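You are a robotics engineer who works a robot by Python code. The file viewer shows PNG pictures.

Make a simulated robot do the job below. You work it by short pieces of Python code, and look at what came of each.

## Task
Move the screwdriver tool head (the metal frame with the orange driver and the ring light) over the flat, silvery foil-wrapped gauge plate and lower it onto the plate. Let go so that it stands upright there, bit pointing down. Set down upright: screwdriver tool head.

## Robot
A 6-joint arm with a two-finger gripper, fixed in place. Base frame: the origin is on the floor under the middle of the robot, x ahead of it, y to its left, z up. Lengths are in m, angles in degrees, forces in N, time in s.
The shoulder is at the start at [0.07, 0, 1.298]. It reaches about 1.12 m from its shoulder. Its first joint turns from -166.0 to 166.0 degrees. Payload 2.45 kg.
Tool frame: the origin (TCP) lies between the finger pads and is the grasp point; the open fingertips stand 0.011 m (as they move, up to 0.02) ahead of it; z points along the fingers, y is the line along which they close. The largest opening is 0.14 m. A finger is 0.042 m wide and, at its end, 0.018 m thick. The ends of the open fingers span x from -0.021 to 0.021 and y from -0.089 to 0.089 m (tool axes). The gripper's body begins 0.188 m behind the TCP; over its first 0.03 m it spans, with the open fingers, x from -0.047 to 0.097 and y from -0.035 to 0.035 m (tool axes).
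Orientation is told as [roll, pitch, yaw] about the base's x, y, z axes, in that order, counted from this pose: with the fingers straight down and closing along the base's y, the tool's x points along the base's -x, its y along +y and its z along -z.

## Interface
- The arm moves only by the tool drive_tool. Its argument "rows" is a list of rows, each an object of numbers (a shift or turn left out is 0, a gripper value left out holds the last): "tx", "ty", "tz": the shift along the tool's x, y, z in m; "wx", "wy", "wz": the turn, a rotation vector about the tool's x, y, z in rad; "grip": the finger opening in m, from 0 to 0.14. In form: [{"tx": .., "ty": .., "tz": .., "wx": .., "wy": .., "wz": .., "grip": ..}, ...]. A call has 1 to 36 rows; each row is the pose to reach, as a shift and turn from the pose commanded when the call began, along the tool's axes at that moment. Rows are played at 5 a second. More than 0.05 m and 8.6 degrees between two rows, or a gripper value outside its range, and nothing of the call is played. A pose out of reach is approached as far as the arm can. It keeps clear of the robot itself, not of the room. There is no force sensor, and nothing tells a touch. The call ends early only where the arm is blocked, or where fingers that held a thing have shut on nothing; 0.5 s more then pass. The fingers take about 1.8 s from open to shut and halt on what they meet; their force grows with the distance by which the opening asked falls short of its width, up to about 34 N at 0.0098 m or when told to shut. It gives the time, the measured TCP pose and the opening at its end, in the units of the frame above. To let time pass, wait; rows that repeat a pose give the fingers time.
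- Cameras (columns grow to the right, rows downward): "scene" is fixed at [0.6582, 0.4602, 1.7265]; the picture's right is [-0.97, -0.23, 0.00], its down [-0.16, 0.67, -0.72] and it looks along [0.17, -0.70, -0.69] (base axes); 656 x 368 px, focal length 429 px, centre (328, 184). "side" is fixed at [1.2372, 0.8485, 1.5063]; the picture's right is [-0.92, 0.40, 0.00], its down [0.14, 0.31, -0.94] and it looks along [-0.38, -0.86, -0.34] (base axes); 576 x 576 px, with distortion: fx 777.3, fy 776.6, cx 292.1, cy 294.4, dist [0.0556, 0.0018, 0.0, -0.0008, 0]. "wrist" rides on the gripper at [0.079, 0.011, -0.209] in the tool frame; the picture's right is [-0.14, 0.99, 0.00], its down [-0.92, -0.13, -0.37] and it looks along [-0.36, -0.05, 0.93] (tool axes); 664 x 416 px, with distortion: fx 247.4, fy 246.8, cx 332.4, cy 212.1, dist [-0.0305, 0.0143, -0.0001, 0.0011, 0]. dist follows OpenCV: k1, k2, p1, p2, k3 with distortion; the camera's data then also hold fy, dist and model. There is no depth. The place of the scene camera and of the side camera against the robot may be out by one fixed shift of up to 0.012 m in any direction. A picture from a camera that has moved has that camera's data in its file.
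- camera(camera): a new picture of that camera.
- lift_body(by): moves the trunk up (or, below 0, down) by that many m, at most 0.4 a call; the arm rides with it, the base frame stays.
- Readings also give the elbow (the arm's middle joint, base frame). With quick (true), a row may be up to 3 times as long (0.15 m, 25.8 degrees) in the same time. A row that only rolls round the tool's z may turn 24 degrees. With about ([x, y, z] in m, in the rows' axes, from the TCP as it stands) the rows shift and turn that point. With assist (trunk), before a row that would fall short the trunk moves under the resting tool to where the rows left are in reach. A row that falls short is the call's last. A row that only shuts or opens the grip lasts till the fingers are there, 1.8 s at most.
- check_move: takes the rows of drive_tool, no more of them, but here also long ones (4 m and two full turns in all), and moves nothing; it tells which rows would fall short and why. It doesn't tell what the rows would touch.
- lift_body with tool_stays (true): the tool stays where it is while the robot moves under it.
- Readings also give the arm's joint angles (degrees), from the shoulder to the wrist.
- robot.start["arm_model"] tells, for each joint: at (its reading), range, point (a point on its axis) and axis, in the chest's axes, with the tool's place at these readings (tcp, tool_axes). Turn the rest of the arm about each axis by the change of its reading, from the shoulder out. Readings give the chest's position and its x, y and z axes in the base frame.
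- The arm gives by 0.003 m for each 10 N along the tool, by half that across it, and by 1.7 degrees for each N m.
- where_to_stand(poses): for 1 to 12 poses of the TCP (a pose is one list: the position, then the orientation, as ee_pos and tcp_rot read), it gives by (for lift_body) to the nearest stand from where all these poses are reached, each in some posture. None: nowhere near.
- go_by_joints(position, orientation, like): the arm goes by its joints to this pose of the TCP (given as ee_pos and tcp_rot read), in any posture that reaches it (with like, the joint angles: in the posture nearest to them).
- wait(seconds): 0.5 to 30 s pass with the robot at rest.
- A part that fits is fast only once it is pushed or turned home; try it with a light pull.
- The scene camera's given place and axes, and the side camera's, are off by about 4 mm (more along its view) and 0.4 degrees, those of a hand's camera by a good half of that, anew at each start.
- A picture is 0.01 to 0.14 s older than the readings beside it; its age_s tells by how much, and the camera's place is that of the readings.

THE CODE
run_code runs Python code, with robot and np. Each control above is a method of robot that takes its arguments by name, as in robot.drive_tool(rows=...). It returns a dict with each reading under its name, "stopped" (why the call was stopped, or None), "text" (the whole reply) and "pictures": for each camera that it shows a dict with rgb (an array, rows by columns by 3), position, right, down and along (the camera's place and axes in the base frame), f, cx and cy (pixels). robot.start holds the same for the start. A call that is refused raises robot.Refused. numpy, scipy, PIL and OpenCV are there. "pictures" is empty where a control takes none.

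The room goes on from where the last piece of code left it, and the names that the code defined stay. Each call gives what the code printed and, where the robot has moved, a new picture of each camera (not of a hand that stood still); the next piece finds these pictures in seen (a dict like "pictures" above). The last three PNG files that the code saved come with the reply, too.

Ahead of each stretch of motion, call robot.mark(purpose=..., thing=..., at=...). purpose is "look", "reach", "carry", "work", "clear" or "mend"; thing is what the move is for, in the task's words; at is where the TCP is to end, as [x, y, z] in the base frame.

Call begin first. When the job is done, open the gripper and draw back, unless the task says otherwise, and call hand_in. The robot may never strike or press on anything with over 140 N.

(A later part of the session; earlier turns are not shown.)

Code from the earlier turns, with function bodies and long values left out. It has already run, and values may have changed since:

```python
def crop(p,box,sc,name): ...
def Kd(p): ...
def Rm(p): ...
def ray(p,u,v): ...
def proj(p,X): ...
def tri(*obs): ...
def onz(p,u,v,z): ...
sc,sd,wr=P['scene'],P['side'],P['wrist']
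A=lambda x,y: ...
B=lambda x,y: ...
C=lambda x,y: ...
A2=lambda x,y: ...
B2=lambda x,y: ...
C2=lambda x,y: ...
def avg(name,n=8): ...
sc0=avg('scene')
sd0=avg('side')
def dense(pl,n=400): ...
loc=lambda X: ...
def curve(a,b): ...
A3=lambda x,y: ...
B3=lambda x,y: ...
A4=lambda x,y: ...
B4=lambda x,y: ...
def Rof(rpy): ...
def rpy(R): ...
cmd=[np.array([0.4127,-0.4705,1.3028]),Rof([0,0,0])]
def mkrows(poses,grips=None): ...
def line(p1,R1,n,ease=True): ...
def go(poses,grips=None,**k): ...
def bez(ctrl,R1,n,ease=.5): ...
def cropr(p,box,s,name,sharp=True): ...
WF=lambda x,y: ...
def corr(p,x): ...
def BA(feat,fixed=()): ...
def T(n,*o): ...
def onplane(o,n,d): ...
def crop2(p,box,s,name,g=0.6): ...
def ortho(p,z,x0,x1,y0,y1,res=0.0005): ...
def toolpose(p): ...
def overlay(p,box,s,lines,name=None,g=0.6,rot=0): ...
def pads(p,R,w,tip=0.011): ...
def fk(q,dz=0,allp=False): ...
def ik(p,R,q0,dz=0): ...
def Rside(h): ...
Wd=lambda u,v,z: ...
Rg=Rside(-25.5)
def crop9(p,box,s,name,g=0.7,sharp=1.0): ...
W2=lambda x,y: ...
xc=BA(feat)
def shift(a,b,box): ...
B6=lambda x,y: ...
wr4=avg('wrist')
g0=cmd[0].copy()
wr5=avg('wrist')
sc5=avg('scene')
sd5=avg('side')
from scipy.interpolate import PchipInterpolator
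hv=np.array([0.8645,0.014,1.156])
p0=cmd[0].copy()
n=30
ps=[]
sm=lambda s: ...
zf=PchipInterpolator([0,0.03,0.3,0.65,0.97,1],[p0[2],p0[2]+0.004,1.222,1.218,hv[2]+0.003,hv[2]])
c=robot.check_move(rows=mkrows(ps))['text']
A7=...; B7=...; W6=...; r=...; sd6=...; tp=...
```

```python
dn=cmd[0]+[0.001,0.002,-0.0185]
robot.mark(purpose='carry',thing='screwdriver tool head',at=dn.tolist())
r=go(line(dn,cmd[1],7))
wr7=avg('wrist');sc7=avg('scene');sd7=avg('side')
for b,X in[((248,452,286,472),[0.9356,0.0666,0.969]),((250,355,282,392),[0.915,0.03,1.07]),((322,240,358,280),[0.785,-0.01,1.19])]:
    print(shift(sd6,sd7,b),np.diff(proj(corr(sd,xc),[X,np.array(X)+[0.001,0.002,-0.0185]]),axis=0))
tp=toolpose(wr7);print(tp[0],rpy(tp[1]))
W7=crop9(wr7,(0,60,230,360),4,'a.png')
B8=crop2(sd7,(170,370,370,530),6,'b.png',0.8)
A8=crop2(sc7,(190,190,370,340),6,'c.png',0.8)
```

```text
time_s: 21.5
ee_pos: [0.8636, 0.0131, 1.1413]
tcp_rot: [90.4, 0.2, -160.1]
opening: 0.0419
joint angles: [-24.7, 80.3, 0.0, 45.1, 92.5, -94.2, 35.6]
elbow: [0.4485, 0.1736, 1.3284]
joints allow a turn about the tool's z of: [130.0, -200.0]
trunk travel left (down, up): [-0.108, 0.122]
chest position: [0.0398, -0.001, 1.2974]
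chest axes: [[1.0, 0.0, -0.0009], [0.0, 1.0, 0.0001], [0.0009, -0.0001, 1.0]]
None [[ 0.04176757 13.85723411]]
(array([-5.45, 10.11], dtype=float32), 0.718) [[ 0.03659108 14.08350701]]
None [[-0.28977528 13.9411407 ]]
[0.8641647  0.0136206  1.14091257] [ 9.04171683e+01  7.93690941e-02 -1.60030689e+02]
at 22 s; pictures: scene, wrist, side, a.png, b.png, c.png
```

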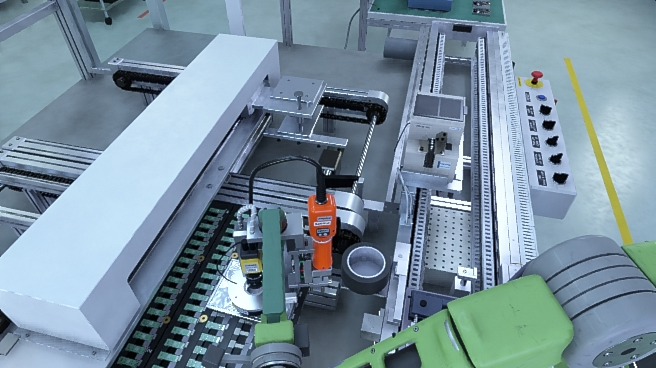

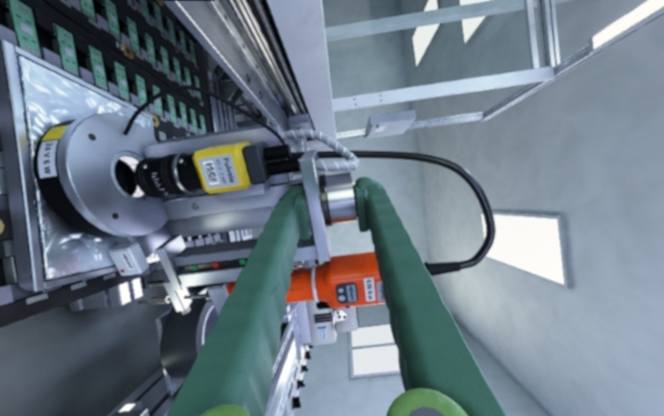

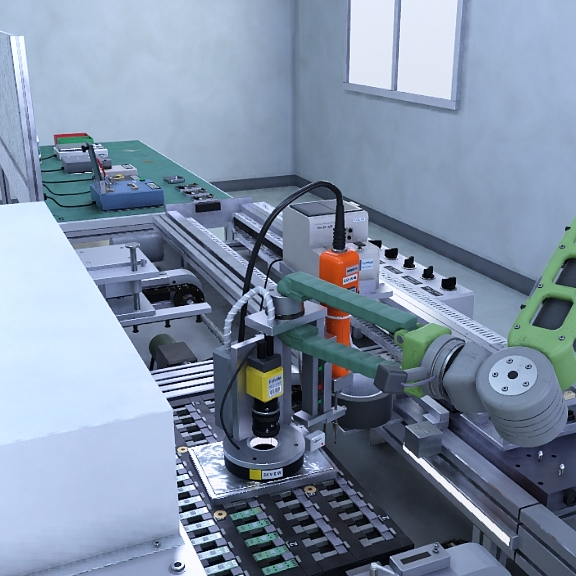

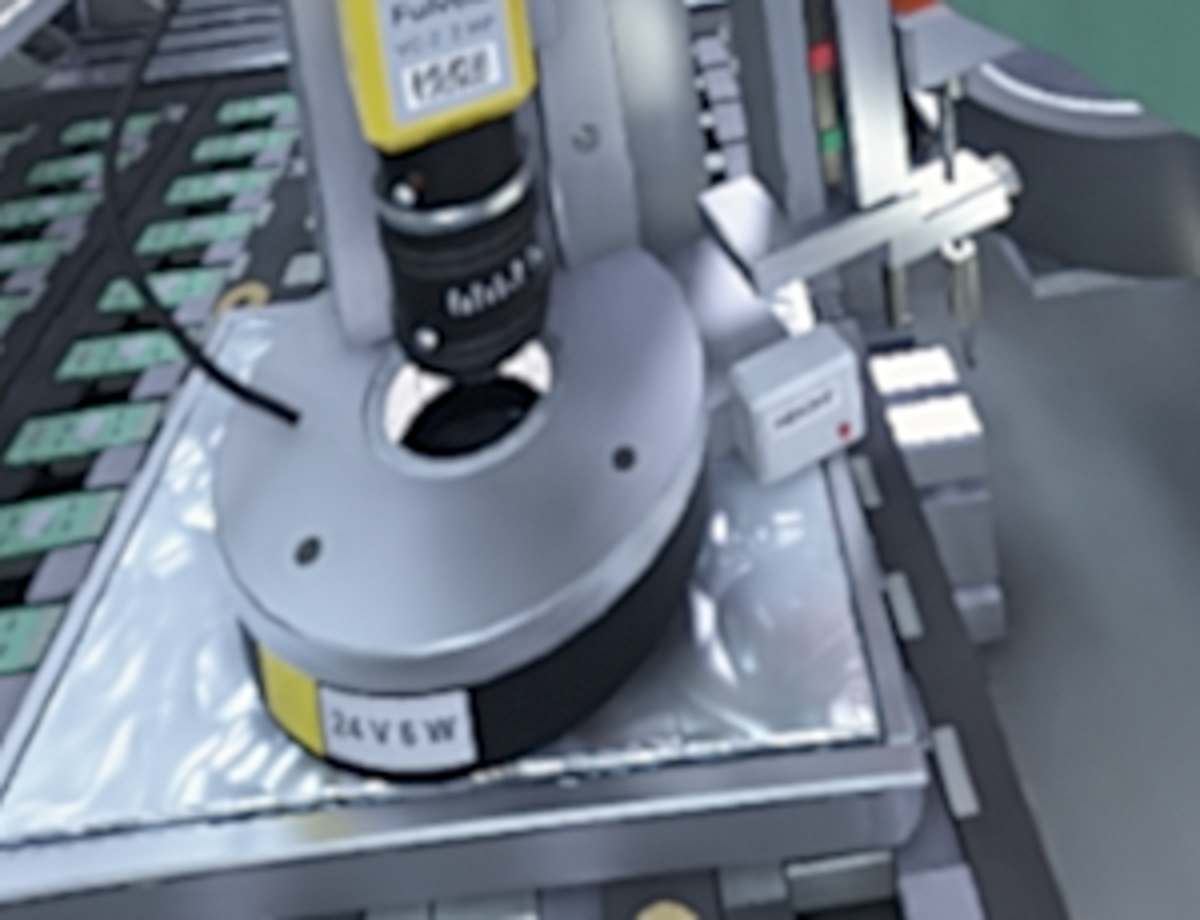

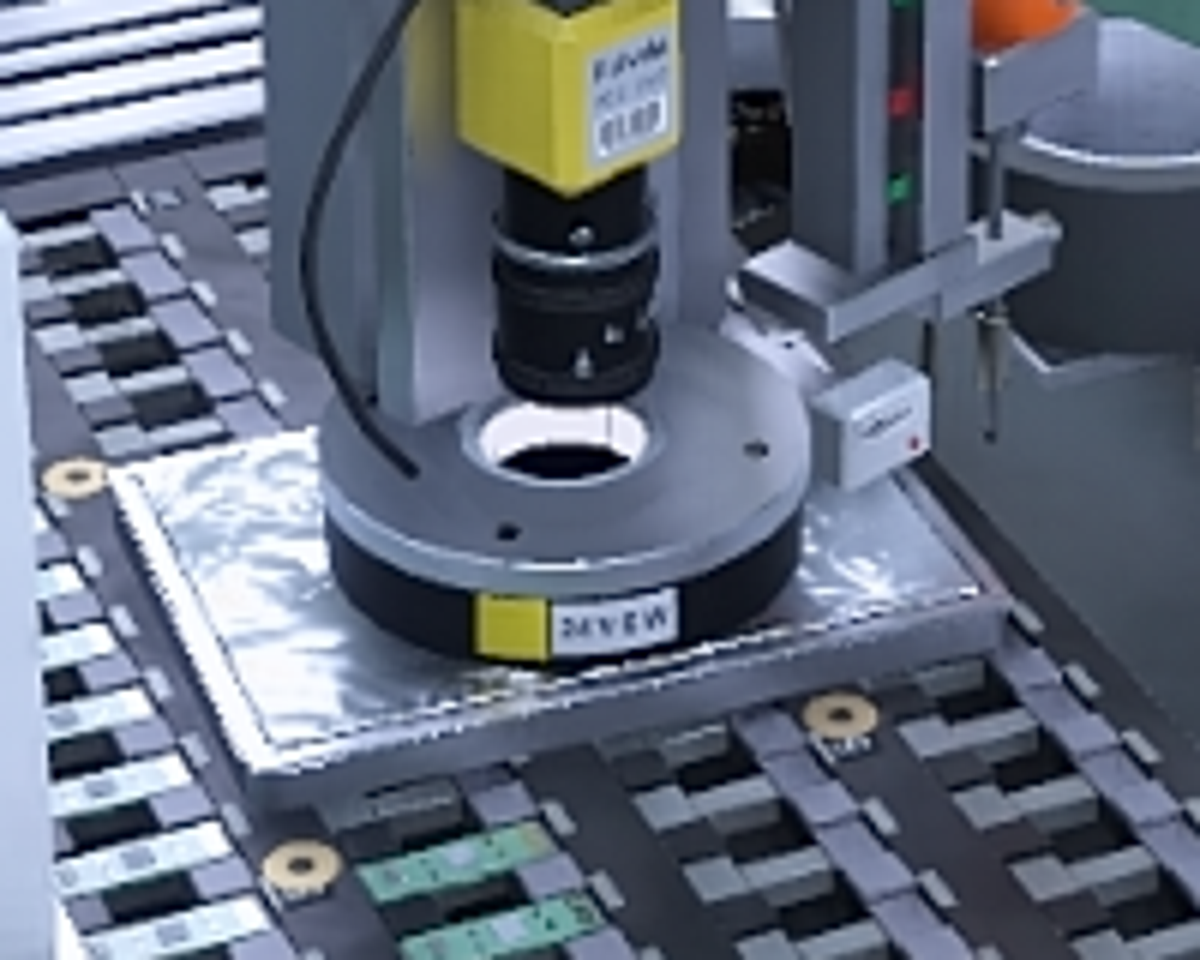

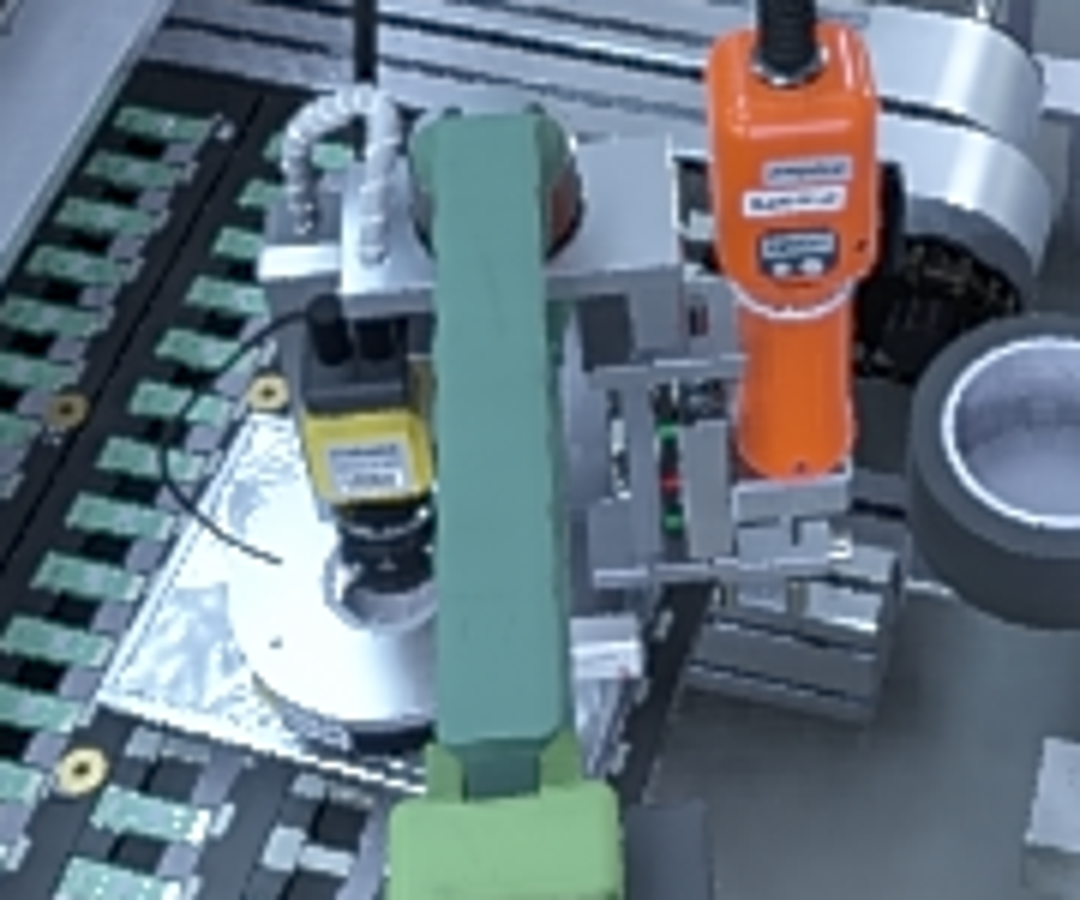

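```python
T('rh1',W7(309,550),B8(506,531),A8(276,642))
T('rh2',W7(624,458),B8(757,449))
T('red',W7(821,57),B8(900,100),A8(671,482))
T('g2',W7(831,139),B8(897,188),A8(674,521))
T('led',W7(844,430),B8(915,443))
T('yellow br',W7(324,754),B8(550,661))
T('foil nr',W7(886,740),B8(985,592),A2(648,595))
T('foil fl',W7(236,322),B8(137,477),A2(303,148))
T('c_nr',W7(925,772),B8(1012,604),A2(660,620))
T('c_fl',W7(226,312),B8(107,472),A2(293,133))
A9=crop2(sc7,(290,165,390,250),10,'a.png',0.9)
B9=crop2(sd5,(170,340,320,420),8,'b.png',0.9)
A10=crop2(sc5,(280,175,380,250),10,'c.png',0.9)
```

```text
rh1 [0.9414 0.0562 0.9694] [ 0.3641 -0.0924  0.9694] [[1.6, -0.3], [-0.1, 0.3], [0.1, 0.3]]
rh2 [0.8804 0.0489 0.9702] [ 0.3313 -0.1443  0.9702] [[0.7, -0.3], [0.2, 0.3]]
red [ 0.8218 -0.0041  1.0168] [ 0.2582 -0.1743  1.0168] [[1.1, -0.2], [-0.0, 0.6], [0.1, 0.1]]
g2 [ 0.8219 -0.0044  0.9946] [ 0.258  -0.1741  0.9946] [[0.7, -0.3], [0.1, 0.4], [0.0, 0.0]]
led [0.8331 0.0298 0.9499] [ 0.2937 -0.1787  0.9499] [[0.5, -0.4], [0.2, 0.3]]
yellow br [0.9376 0.0711 0.9463] [ 0.3759 -0.1022  0.9463] [[0.0, -0.0], [-0.0, 0.0]]
foil nr [0.8401 0.0778 0.9417] [ 0.34   -0.1931  0.9417] [[1.7, -0.6], [-0.2, 0.0], [0.1, 0.5]]
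foil fl [ 0.9932 -0.0416  0.9413] [ 0.2981 -0.0035  0.9413] [[0.5, 0.3], [-0.2, 0.1], [-0.1, 0.2]]
c_nr [0.8353 0.0824 0.9401] [ 0.3421 -0.1994  0.9401] [[-0.0, -0.7], [0.2, 0.0], [0.1, -0.0]]
c_fl [ 0.9985 -0.0467  0.9408] [0.2958 0.0035 0.9408] [[0.4, -0.1], [-0.1, 0.2], [0.1, 0.1]]
at 22 s; pictures: a.png, b.png, c.png
```

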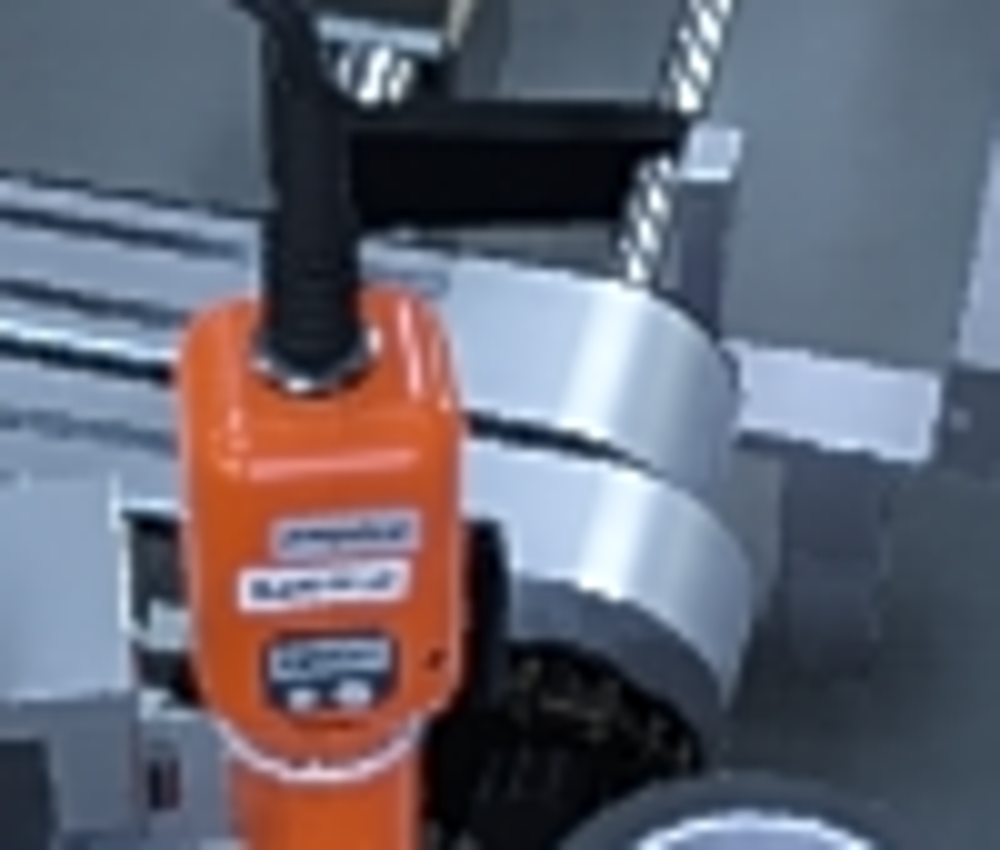

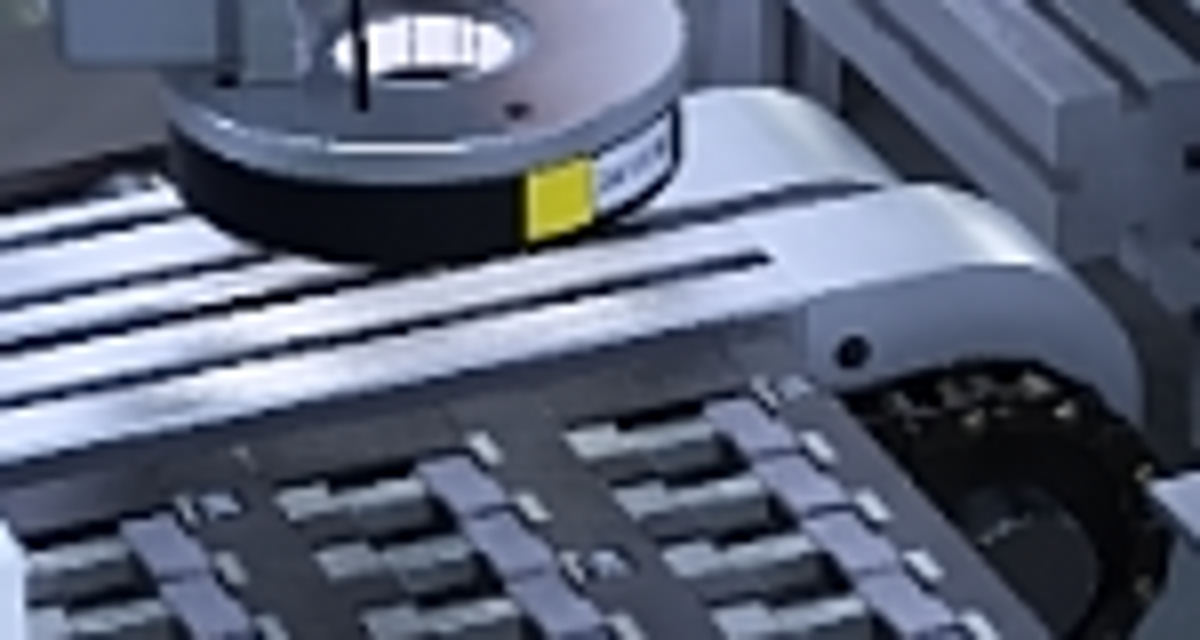

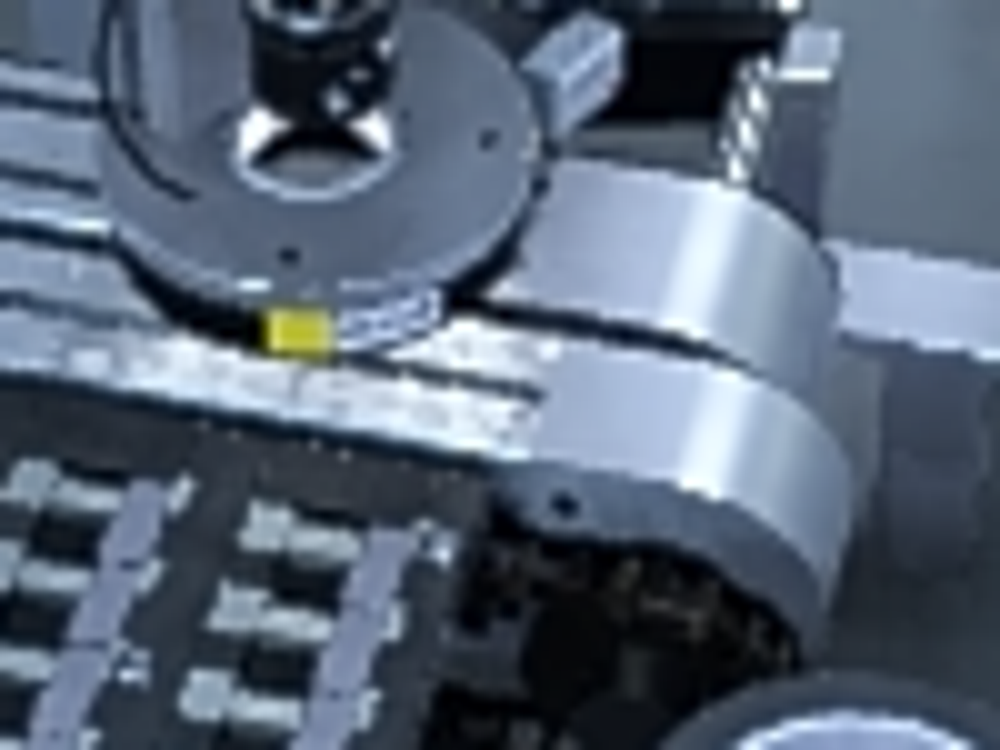

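```python
T('groove end',A10(541,393),B9(768,256))
T('rail corner',A10(520,462),B9(805,303))
```

```text
groove end [ 0.8101 -0.2343  0.9365] [ 0.0454 -0.0858  0.9365] [[0.1, 0.1], [-0.2, -0.1]]
rail corner [ 0.8104 -0.2126  0.9352] [ 0.0651 -0.0949  0.9352] [[0.0, -0.0], [-0.0, 0.0]]
at 22 s; pictures: none, as the robot has not moved
```

```python
back=cmd[0]-0.13*cmd[1][:,2]+[0,0,0.03]
robot.mark(purpose='clear',thing='screwdriver tool head',at=back.tolist())
r=go(line(cmd[0]+[0,0,0.002],cmd[1],5),[0.036,0.042,0.047,0.053,0.06])
wr8=avg('wrist');sc8=avg('scene');sd8=avg('side')
for b in[(248,464,286,482),(250,365,282,402),(322,250,358,285),(280,178,345,215)]: print(shift(sd7,sd8,b))
crop9(wr8,(240,115,400,285),7,'a.png')
_=crop2(sd8,(170,170,420,530),3,'b.png',0.8)
```

```text
time_s: 24.0
ee_pos: [0.8629, 0.0138, 1.139]
tcp_rot: [90.2, 0.2, -160.1]
opening: 0.0599
joint angles: [-24.7, 80.4, 0.0, 45.0, 92.6, -94.1, 35.7]
elbow: [0.4478, 0.1748, 1.3308]
joints allow a turn about the tool's z of: [130.0, -200.0]
trunk travel left (down, up): [-0.108, 0.122]
chest position: [0.0389, 0.0001, 1.2966]
chest axes: [[1.0, 0.0, -0.0001], [0.0, 1.0, 0.0], [0.0001, 0.0, 1.0]]
(array([0.04, 0.01], dtype=float32), 0.989)
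(array([-0.13,  0.04], dtype=float32), 0.99)
(array([-0.38, -0.19], dtype=float32), 0.785)
(array([-0.5 , -0.07], dtype=float32), 0.972)
at 24 s; pictures: scene, wrist, side, a.png, b.png
```

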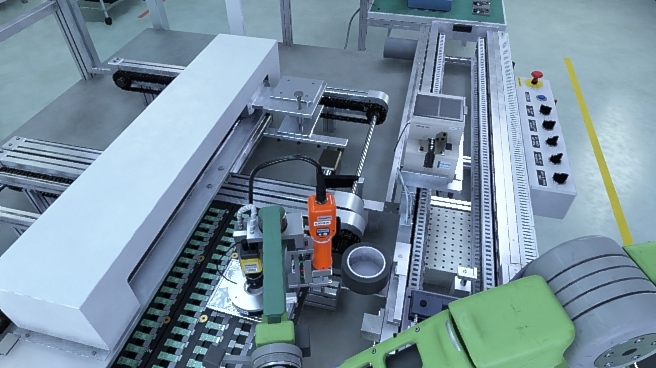

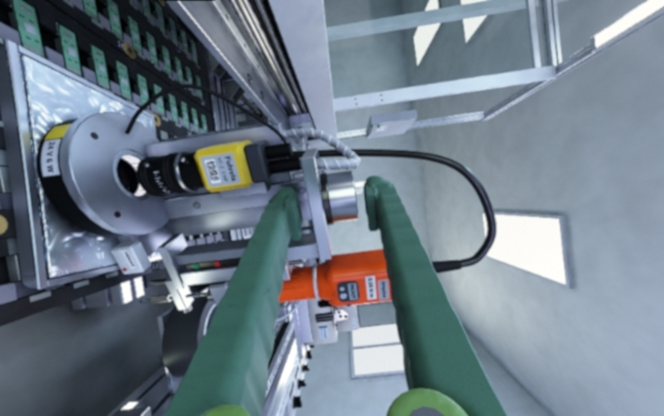

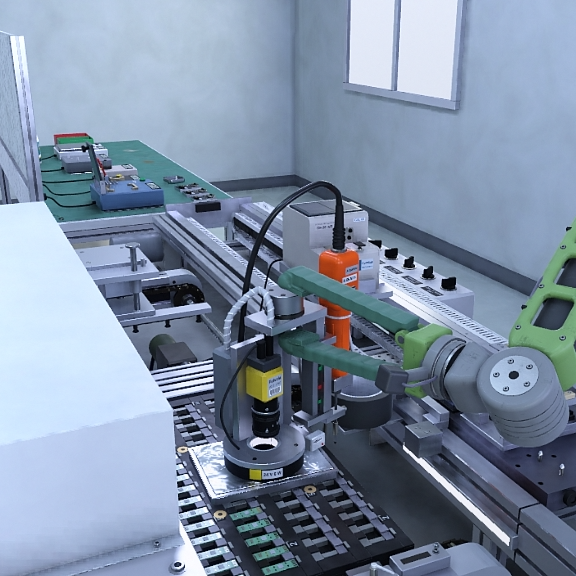

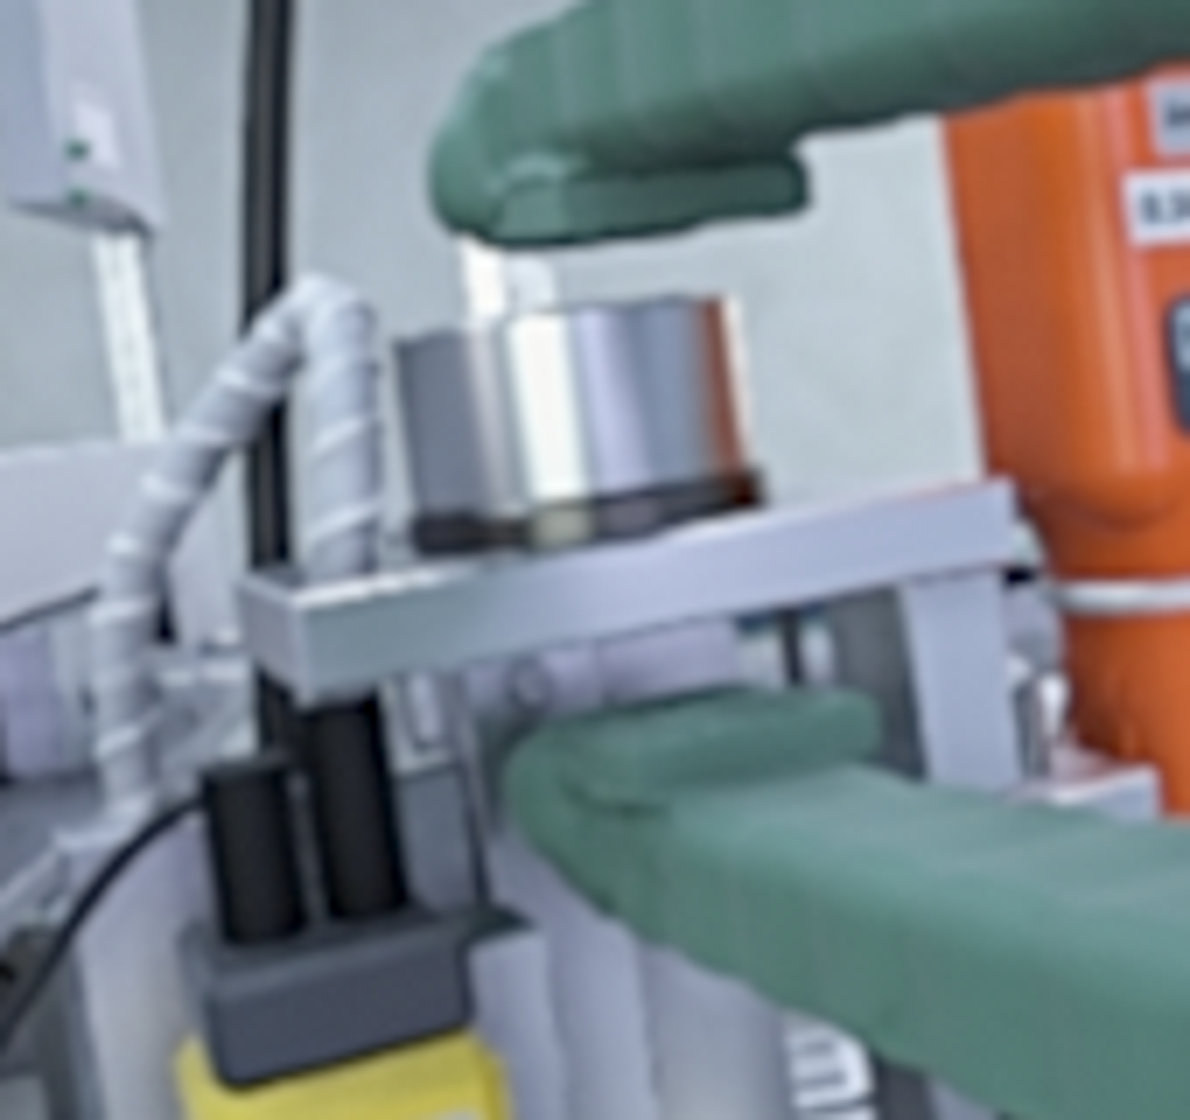

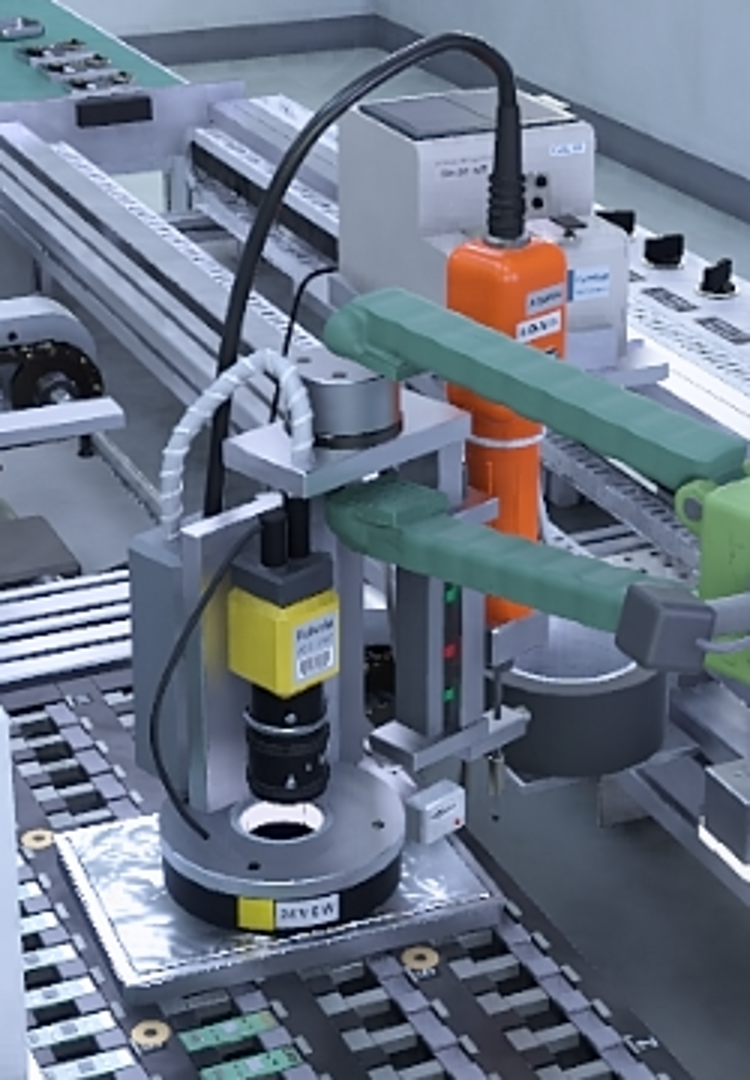

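```python
p0,Rc=cmd[0].copy(),cmd[1].copy();zt=Rside(-70)[:,2]
ps=[(p0-d*zt,Rc) for d in(0.006,0.016,0.03,0.046)]
end=np.array([0.775,0.135,1.20])
cmd[0]=ps[-1][0].copy();ps+=bez([p0-0.10*zt,end],Rside(-56),7,ease=0.2);cmd[0]=p0
gr=[0.06]*4+[0.065,0.08,0.095,0.11,0.125,0.14,0.14]
print(ps[-1][0]-0.32*ps[-1][1][:,2])
c=robot.check_move(rows=mkrows(ps,gr))['text'];print(c)
if c.startswith('every'):
    robot.mark(purpose='clear',thing='screwdriver tool head',at=end.tolist())
    r=go(ps,gr)
    wr9=avg('wrist');sc9=avg('scene');sd9=avg('side')
    for b in[(248,464,286,482),(250,365,282,402),(280,178,345,215)]: print('head',shift(sd8,sd9,b))
    print('plate',shift(sd0,sd9,(186,455,222,505)),'tape',shift(sc0,sc9,(345,240,392,275)),'feeder',shift(sc0,sc9,(405,90,468,180)))
    crop9(wr9,(90,40,440,300),4,'a.png')
    crop2(sd9,(170,170,420,530),3,'b.png',0.8)
    _=crop2(sc9,(190,140,400,340),5,'c.png',0.8)
```

```text
[0.59605827 0.40029202 1.2       ]
every row is in reach
time_s: 26.7
ee_pos: [0.7737, 0.1334, 1.1993]
tcp_rot: [90.1, 0.0, -145.7]
opening: 0.1395
joint angles: [-37.2, 60.4, 0.0, 79.8, 92.3, -92.0, 50.3]
elbow: [0.3749, 0.2294, 1.4698]
joints allow a turn about the tool's z of: [120.0, -220.0]
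trunk travel left (down, up): [-0.108, 0.122]
chest position: [0.039, 0.0001, 1.2966]
chest axes: [[1.0, 0.0, -0.0002], [0.0, 1.0, 0.0], [0.0002, 0.0, 1.0]]
head (array([-0.,  0.], dtype=float32), 1.0)
head (array([ 0.03, -0.08], dtype=float32), 0.987)
head (array([-0.02, -0.01], dtype=float32), 1.0)
plate (array([-0.01, -0.  ], dtype=float32), 0.989) tape (array([ 0.05, -0.01], dtype=float32), 0.995) feeder (array([ 0.01, -0.01], dtype=float32), 0.997)
at 27 s; pictures: scene, wrist, side, a.png, b.png, c.png
```

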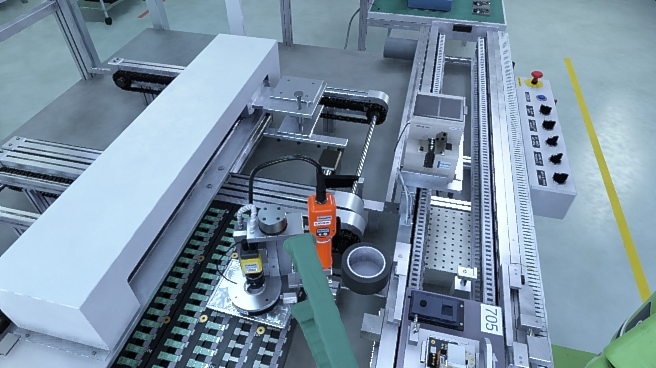

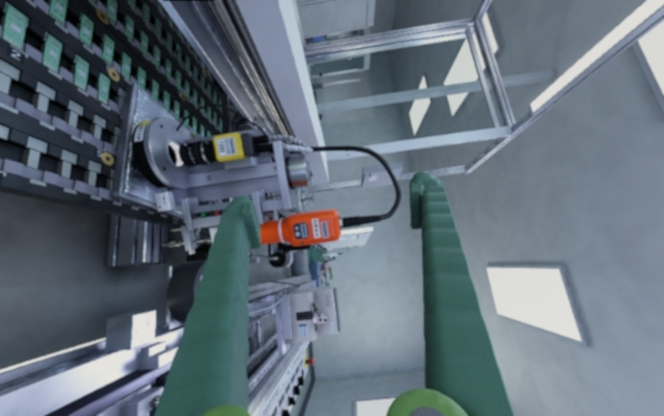

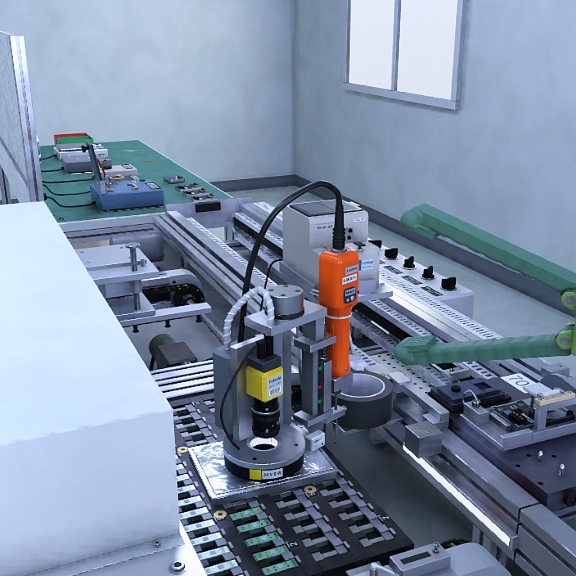

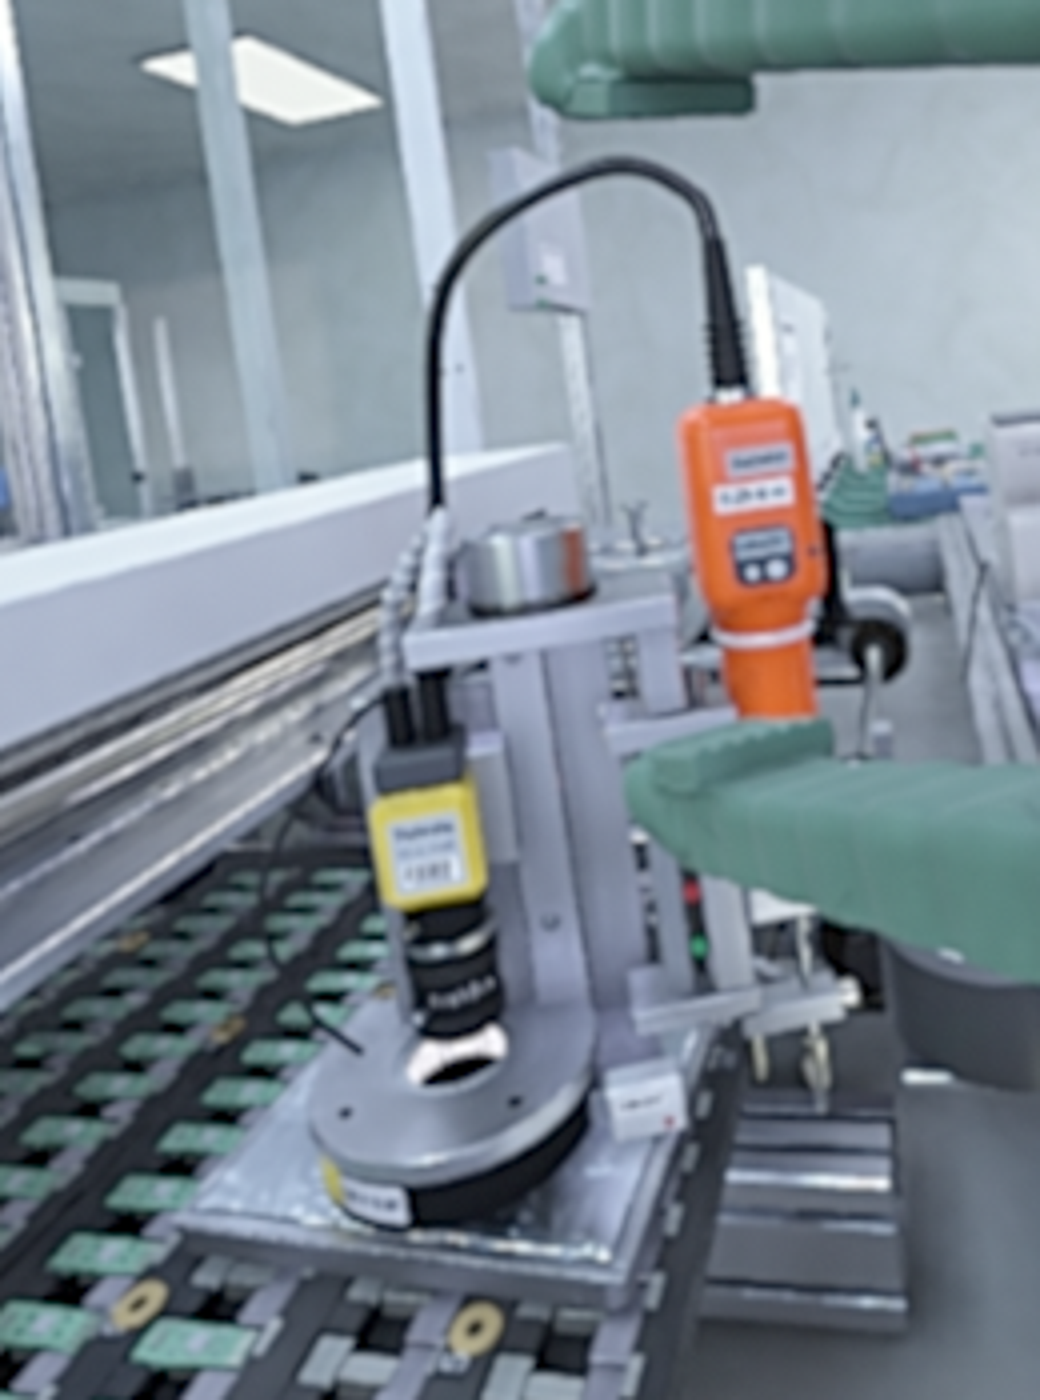

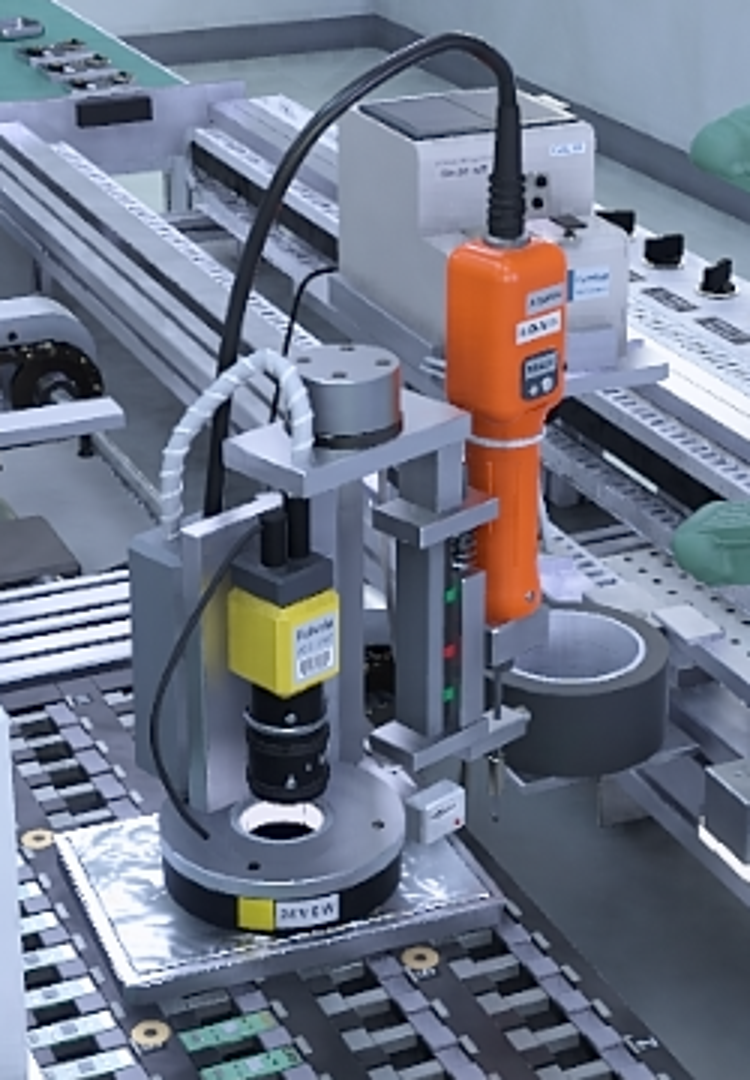

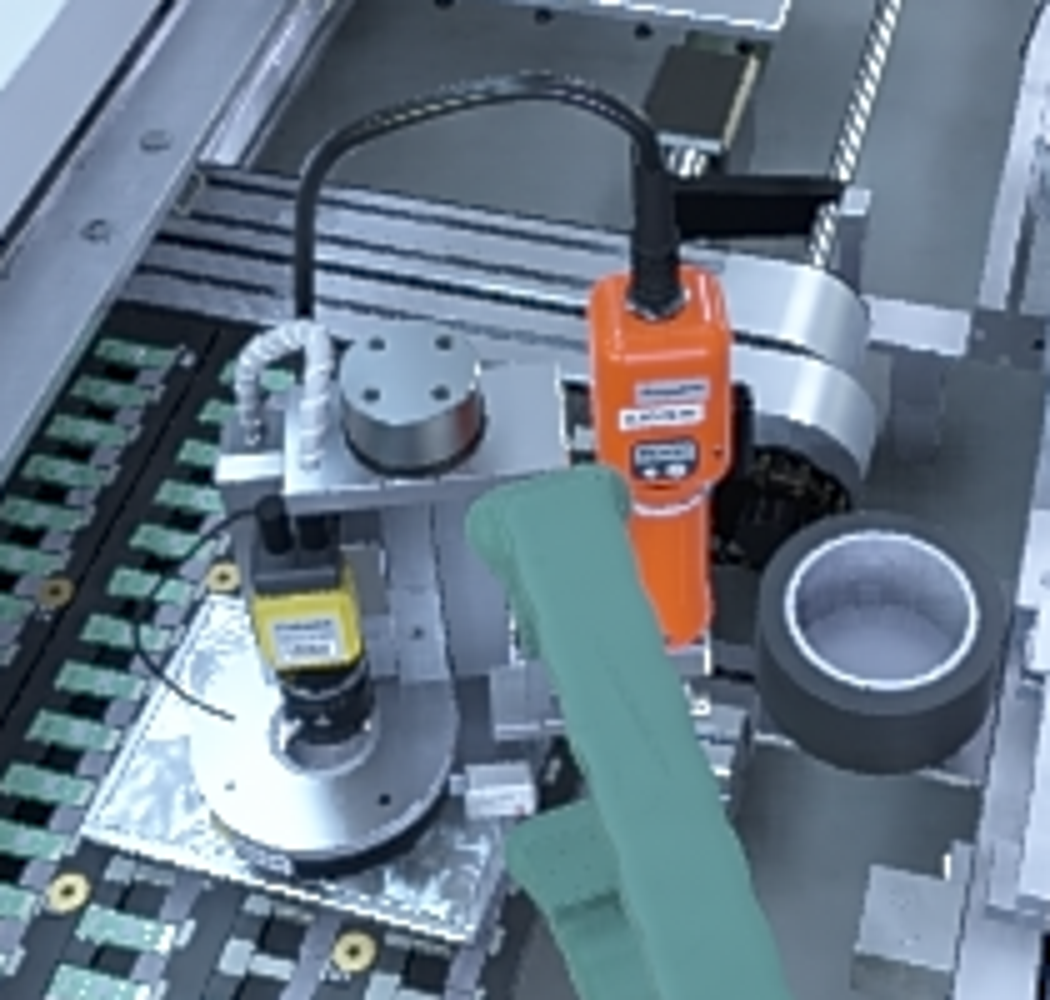

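Request:
hand_in()

```text
Handed in.
```

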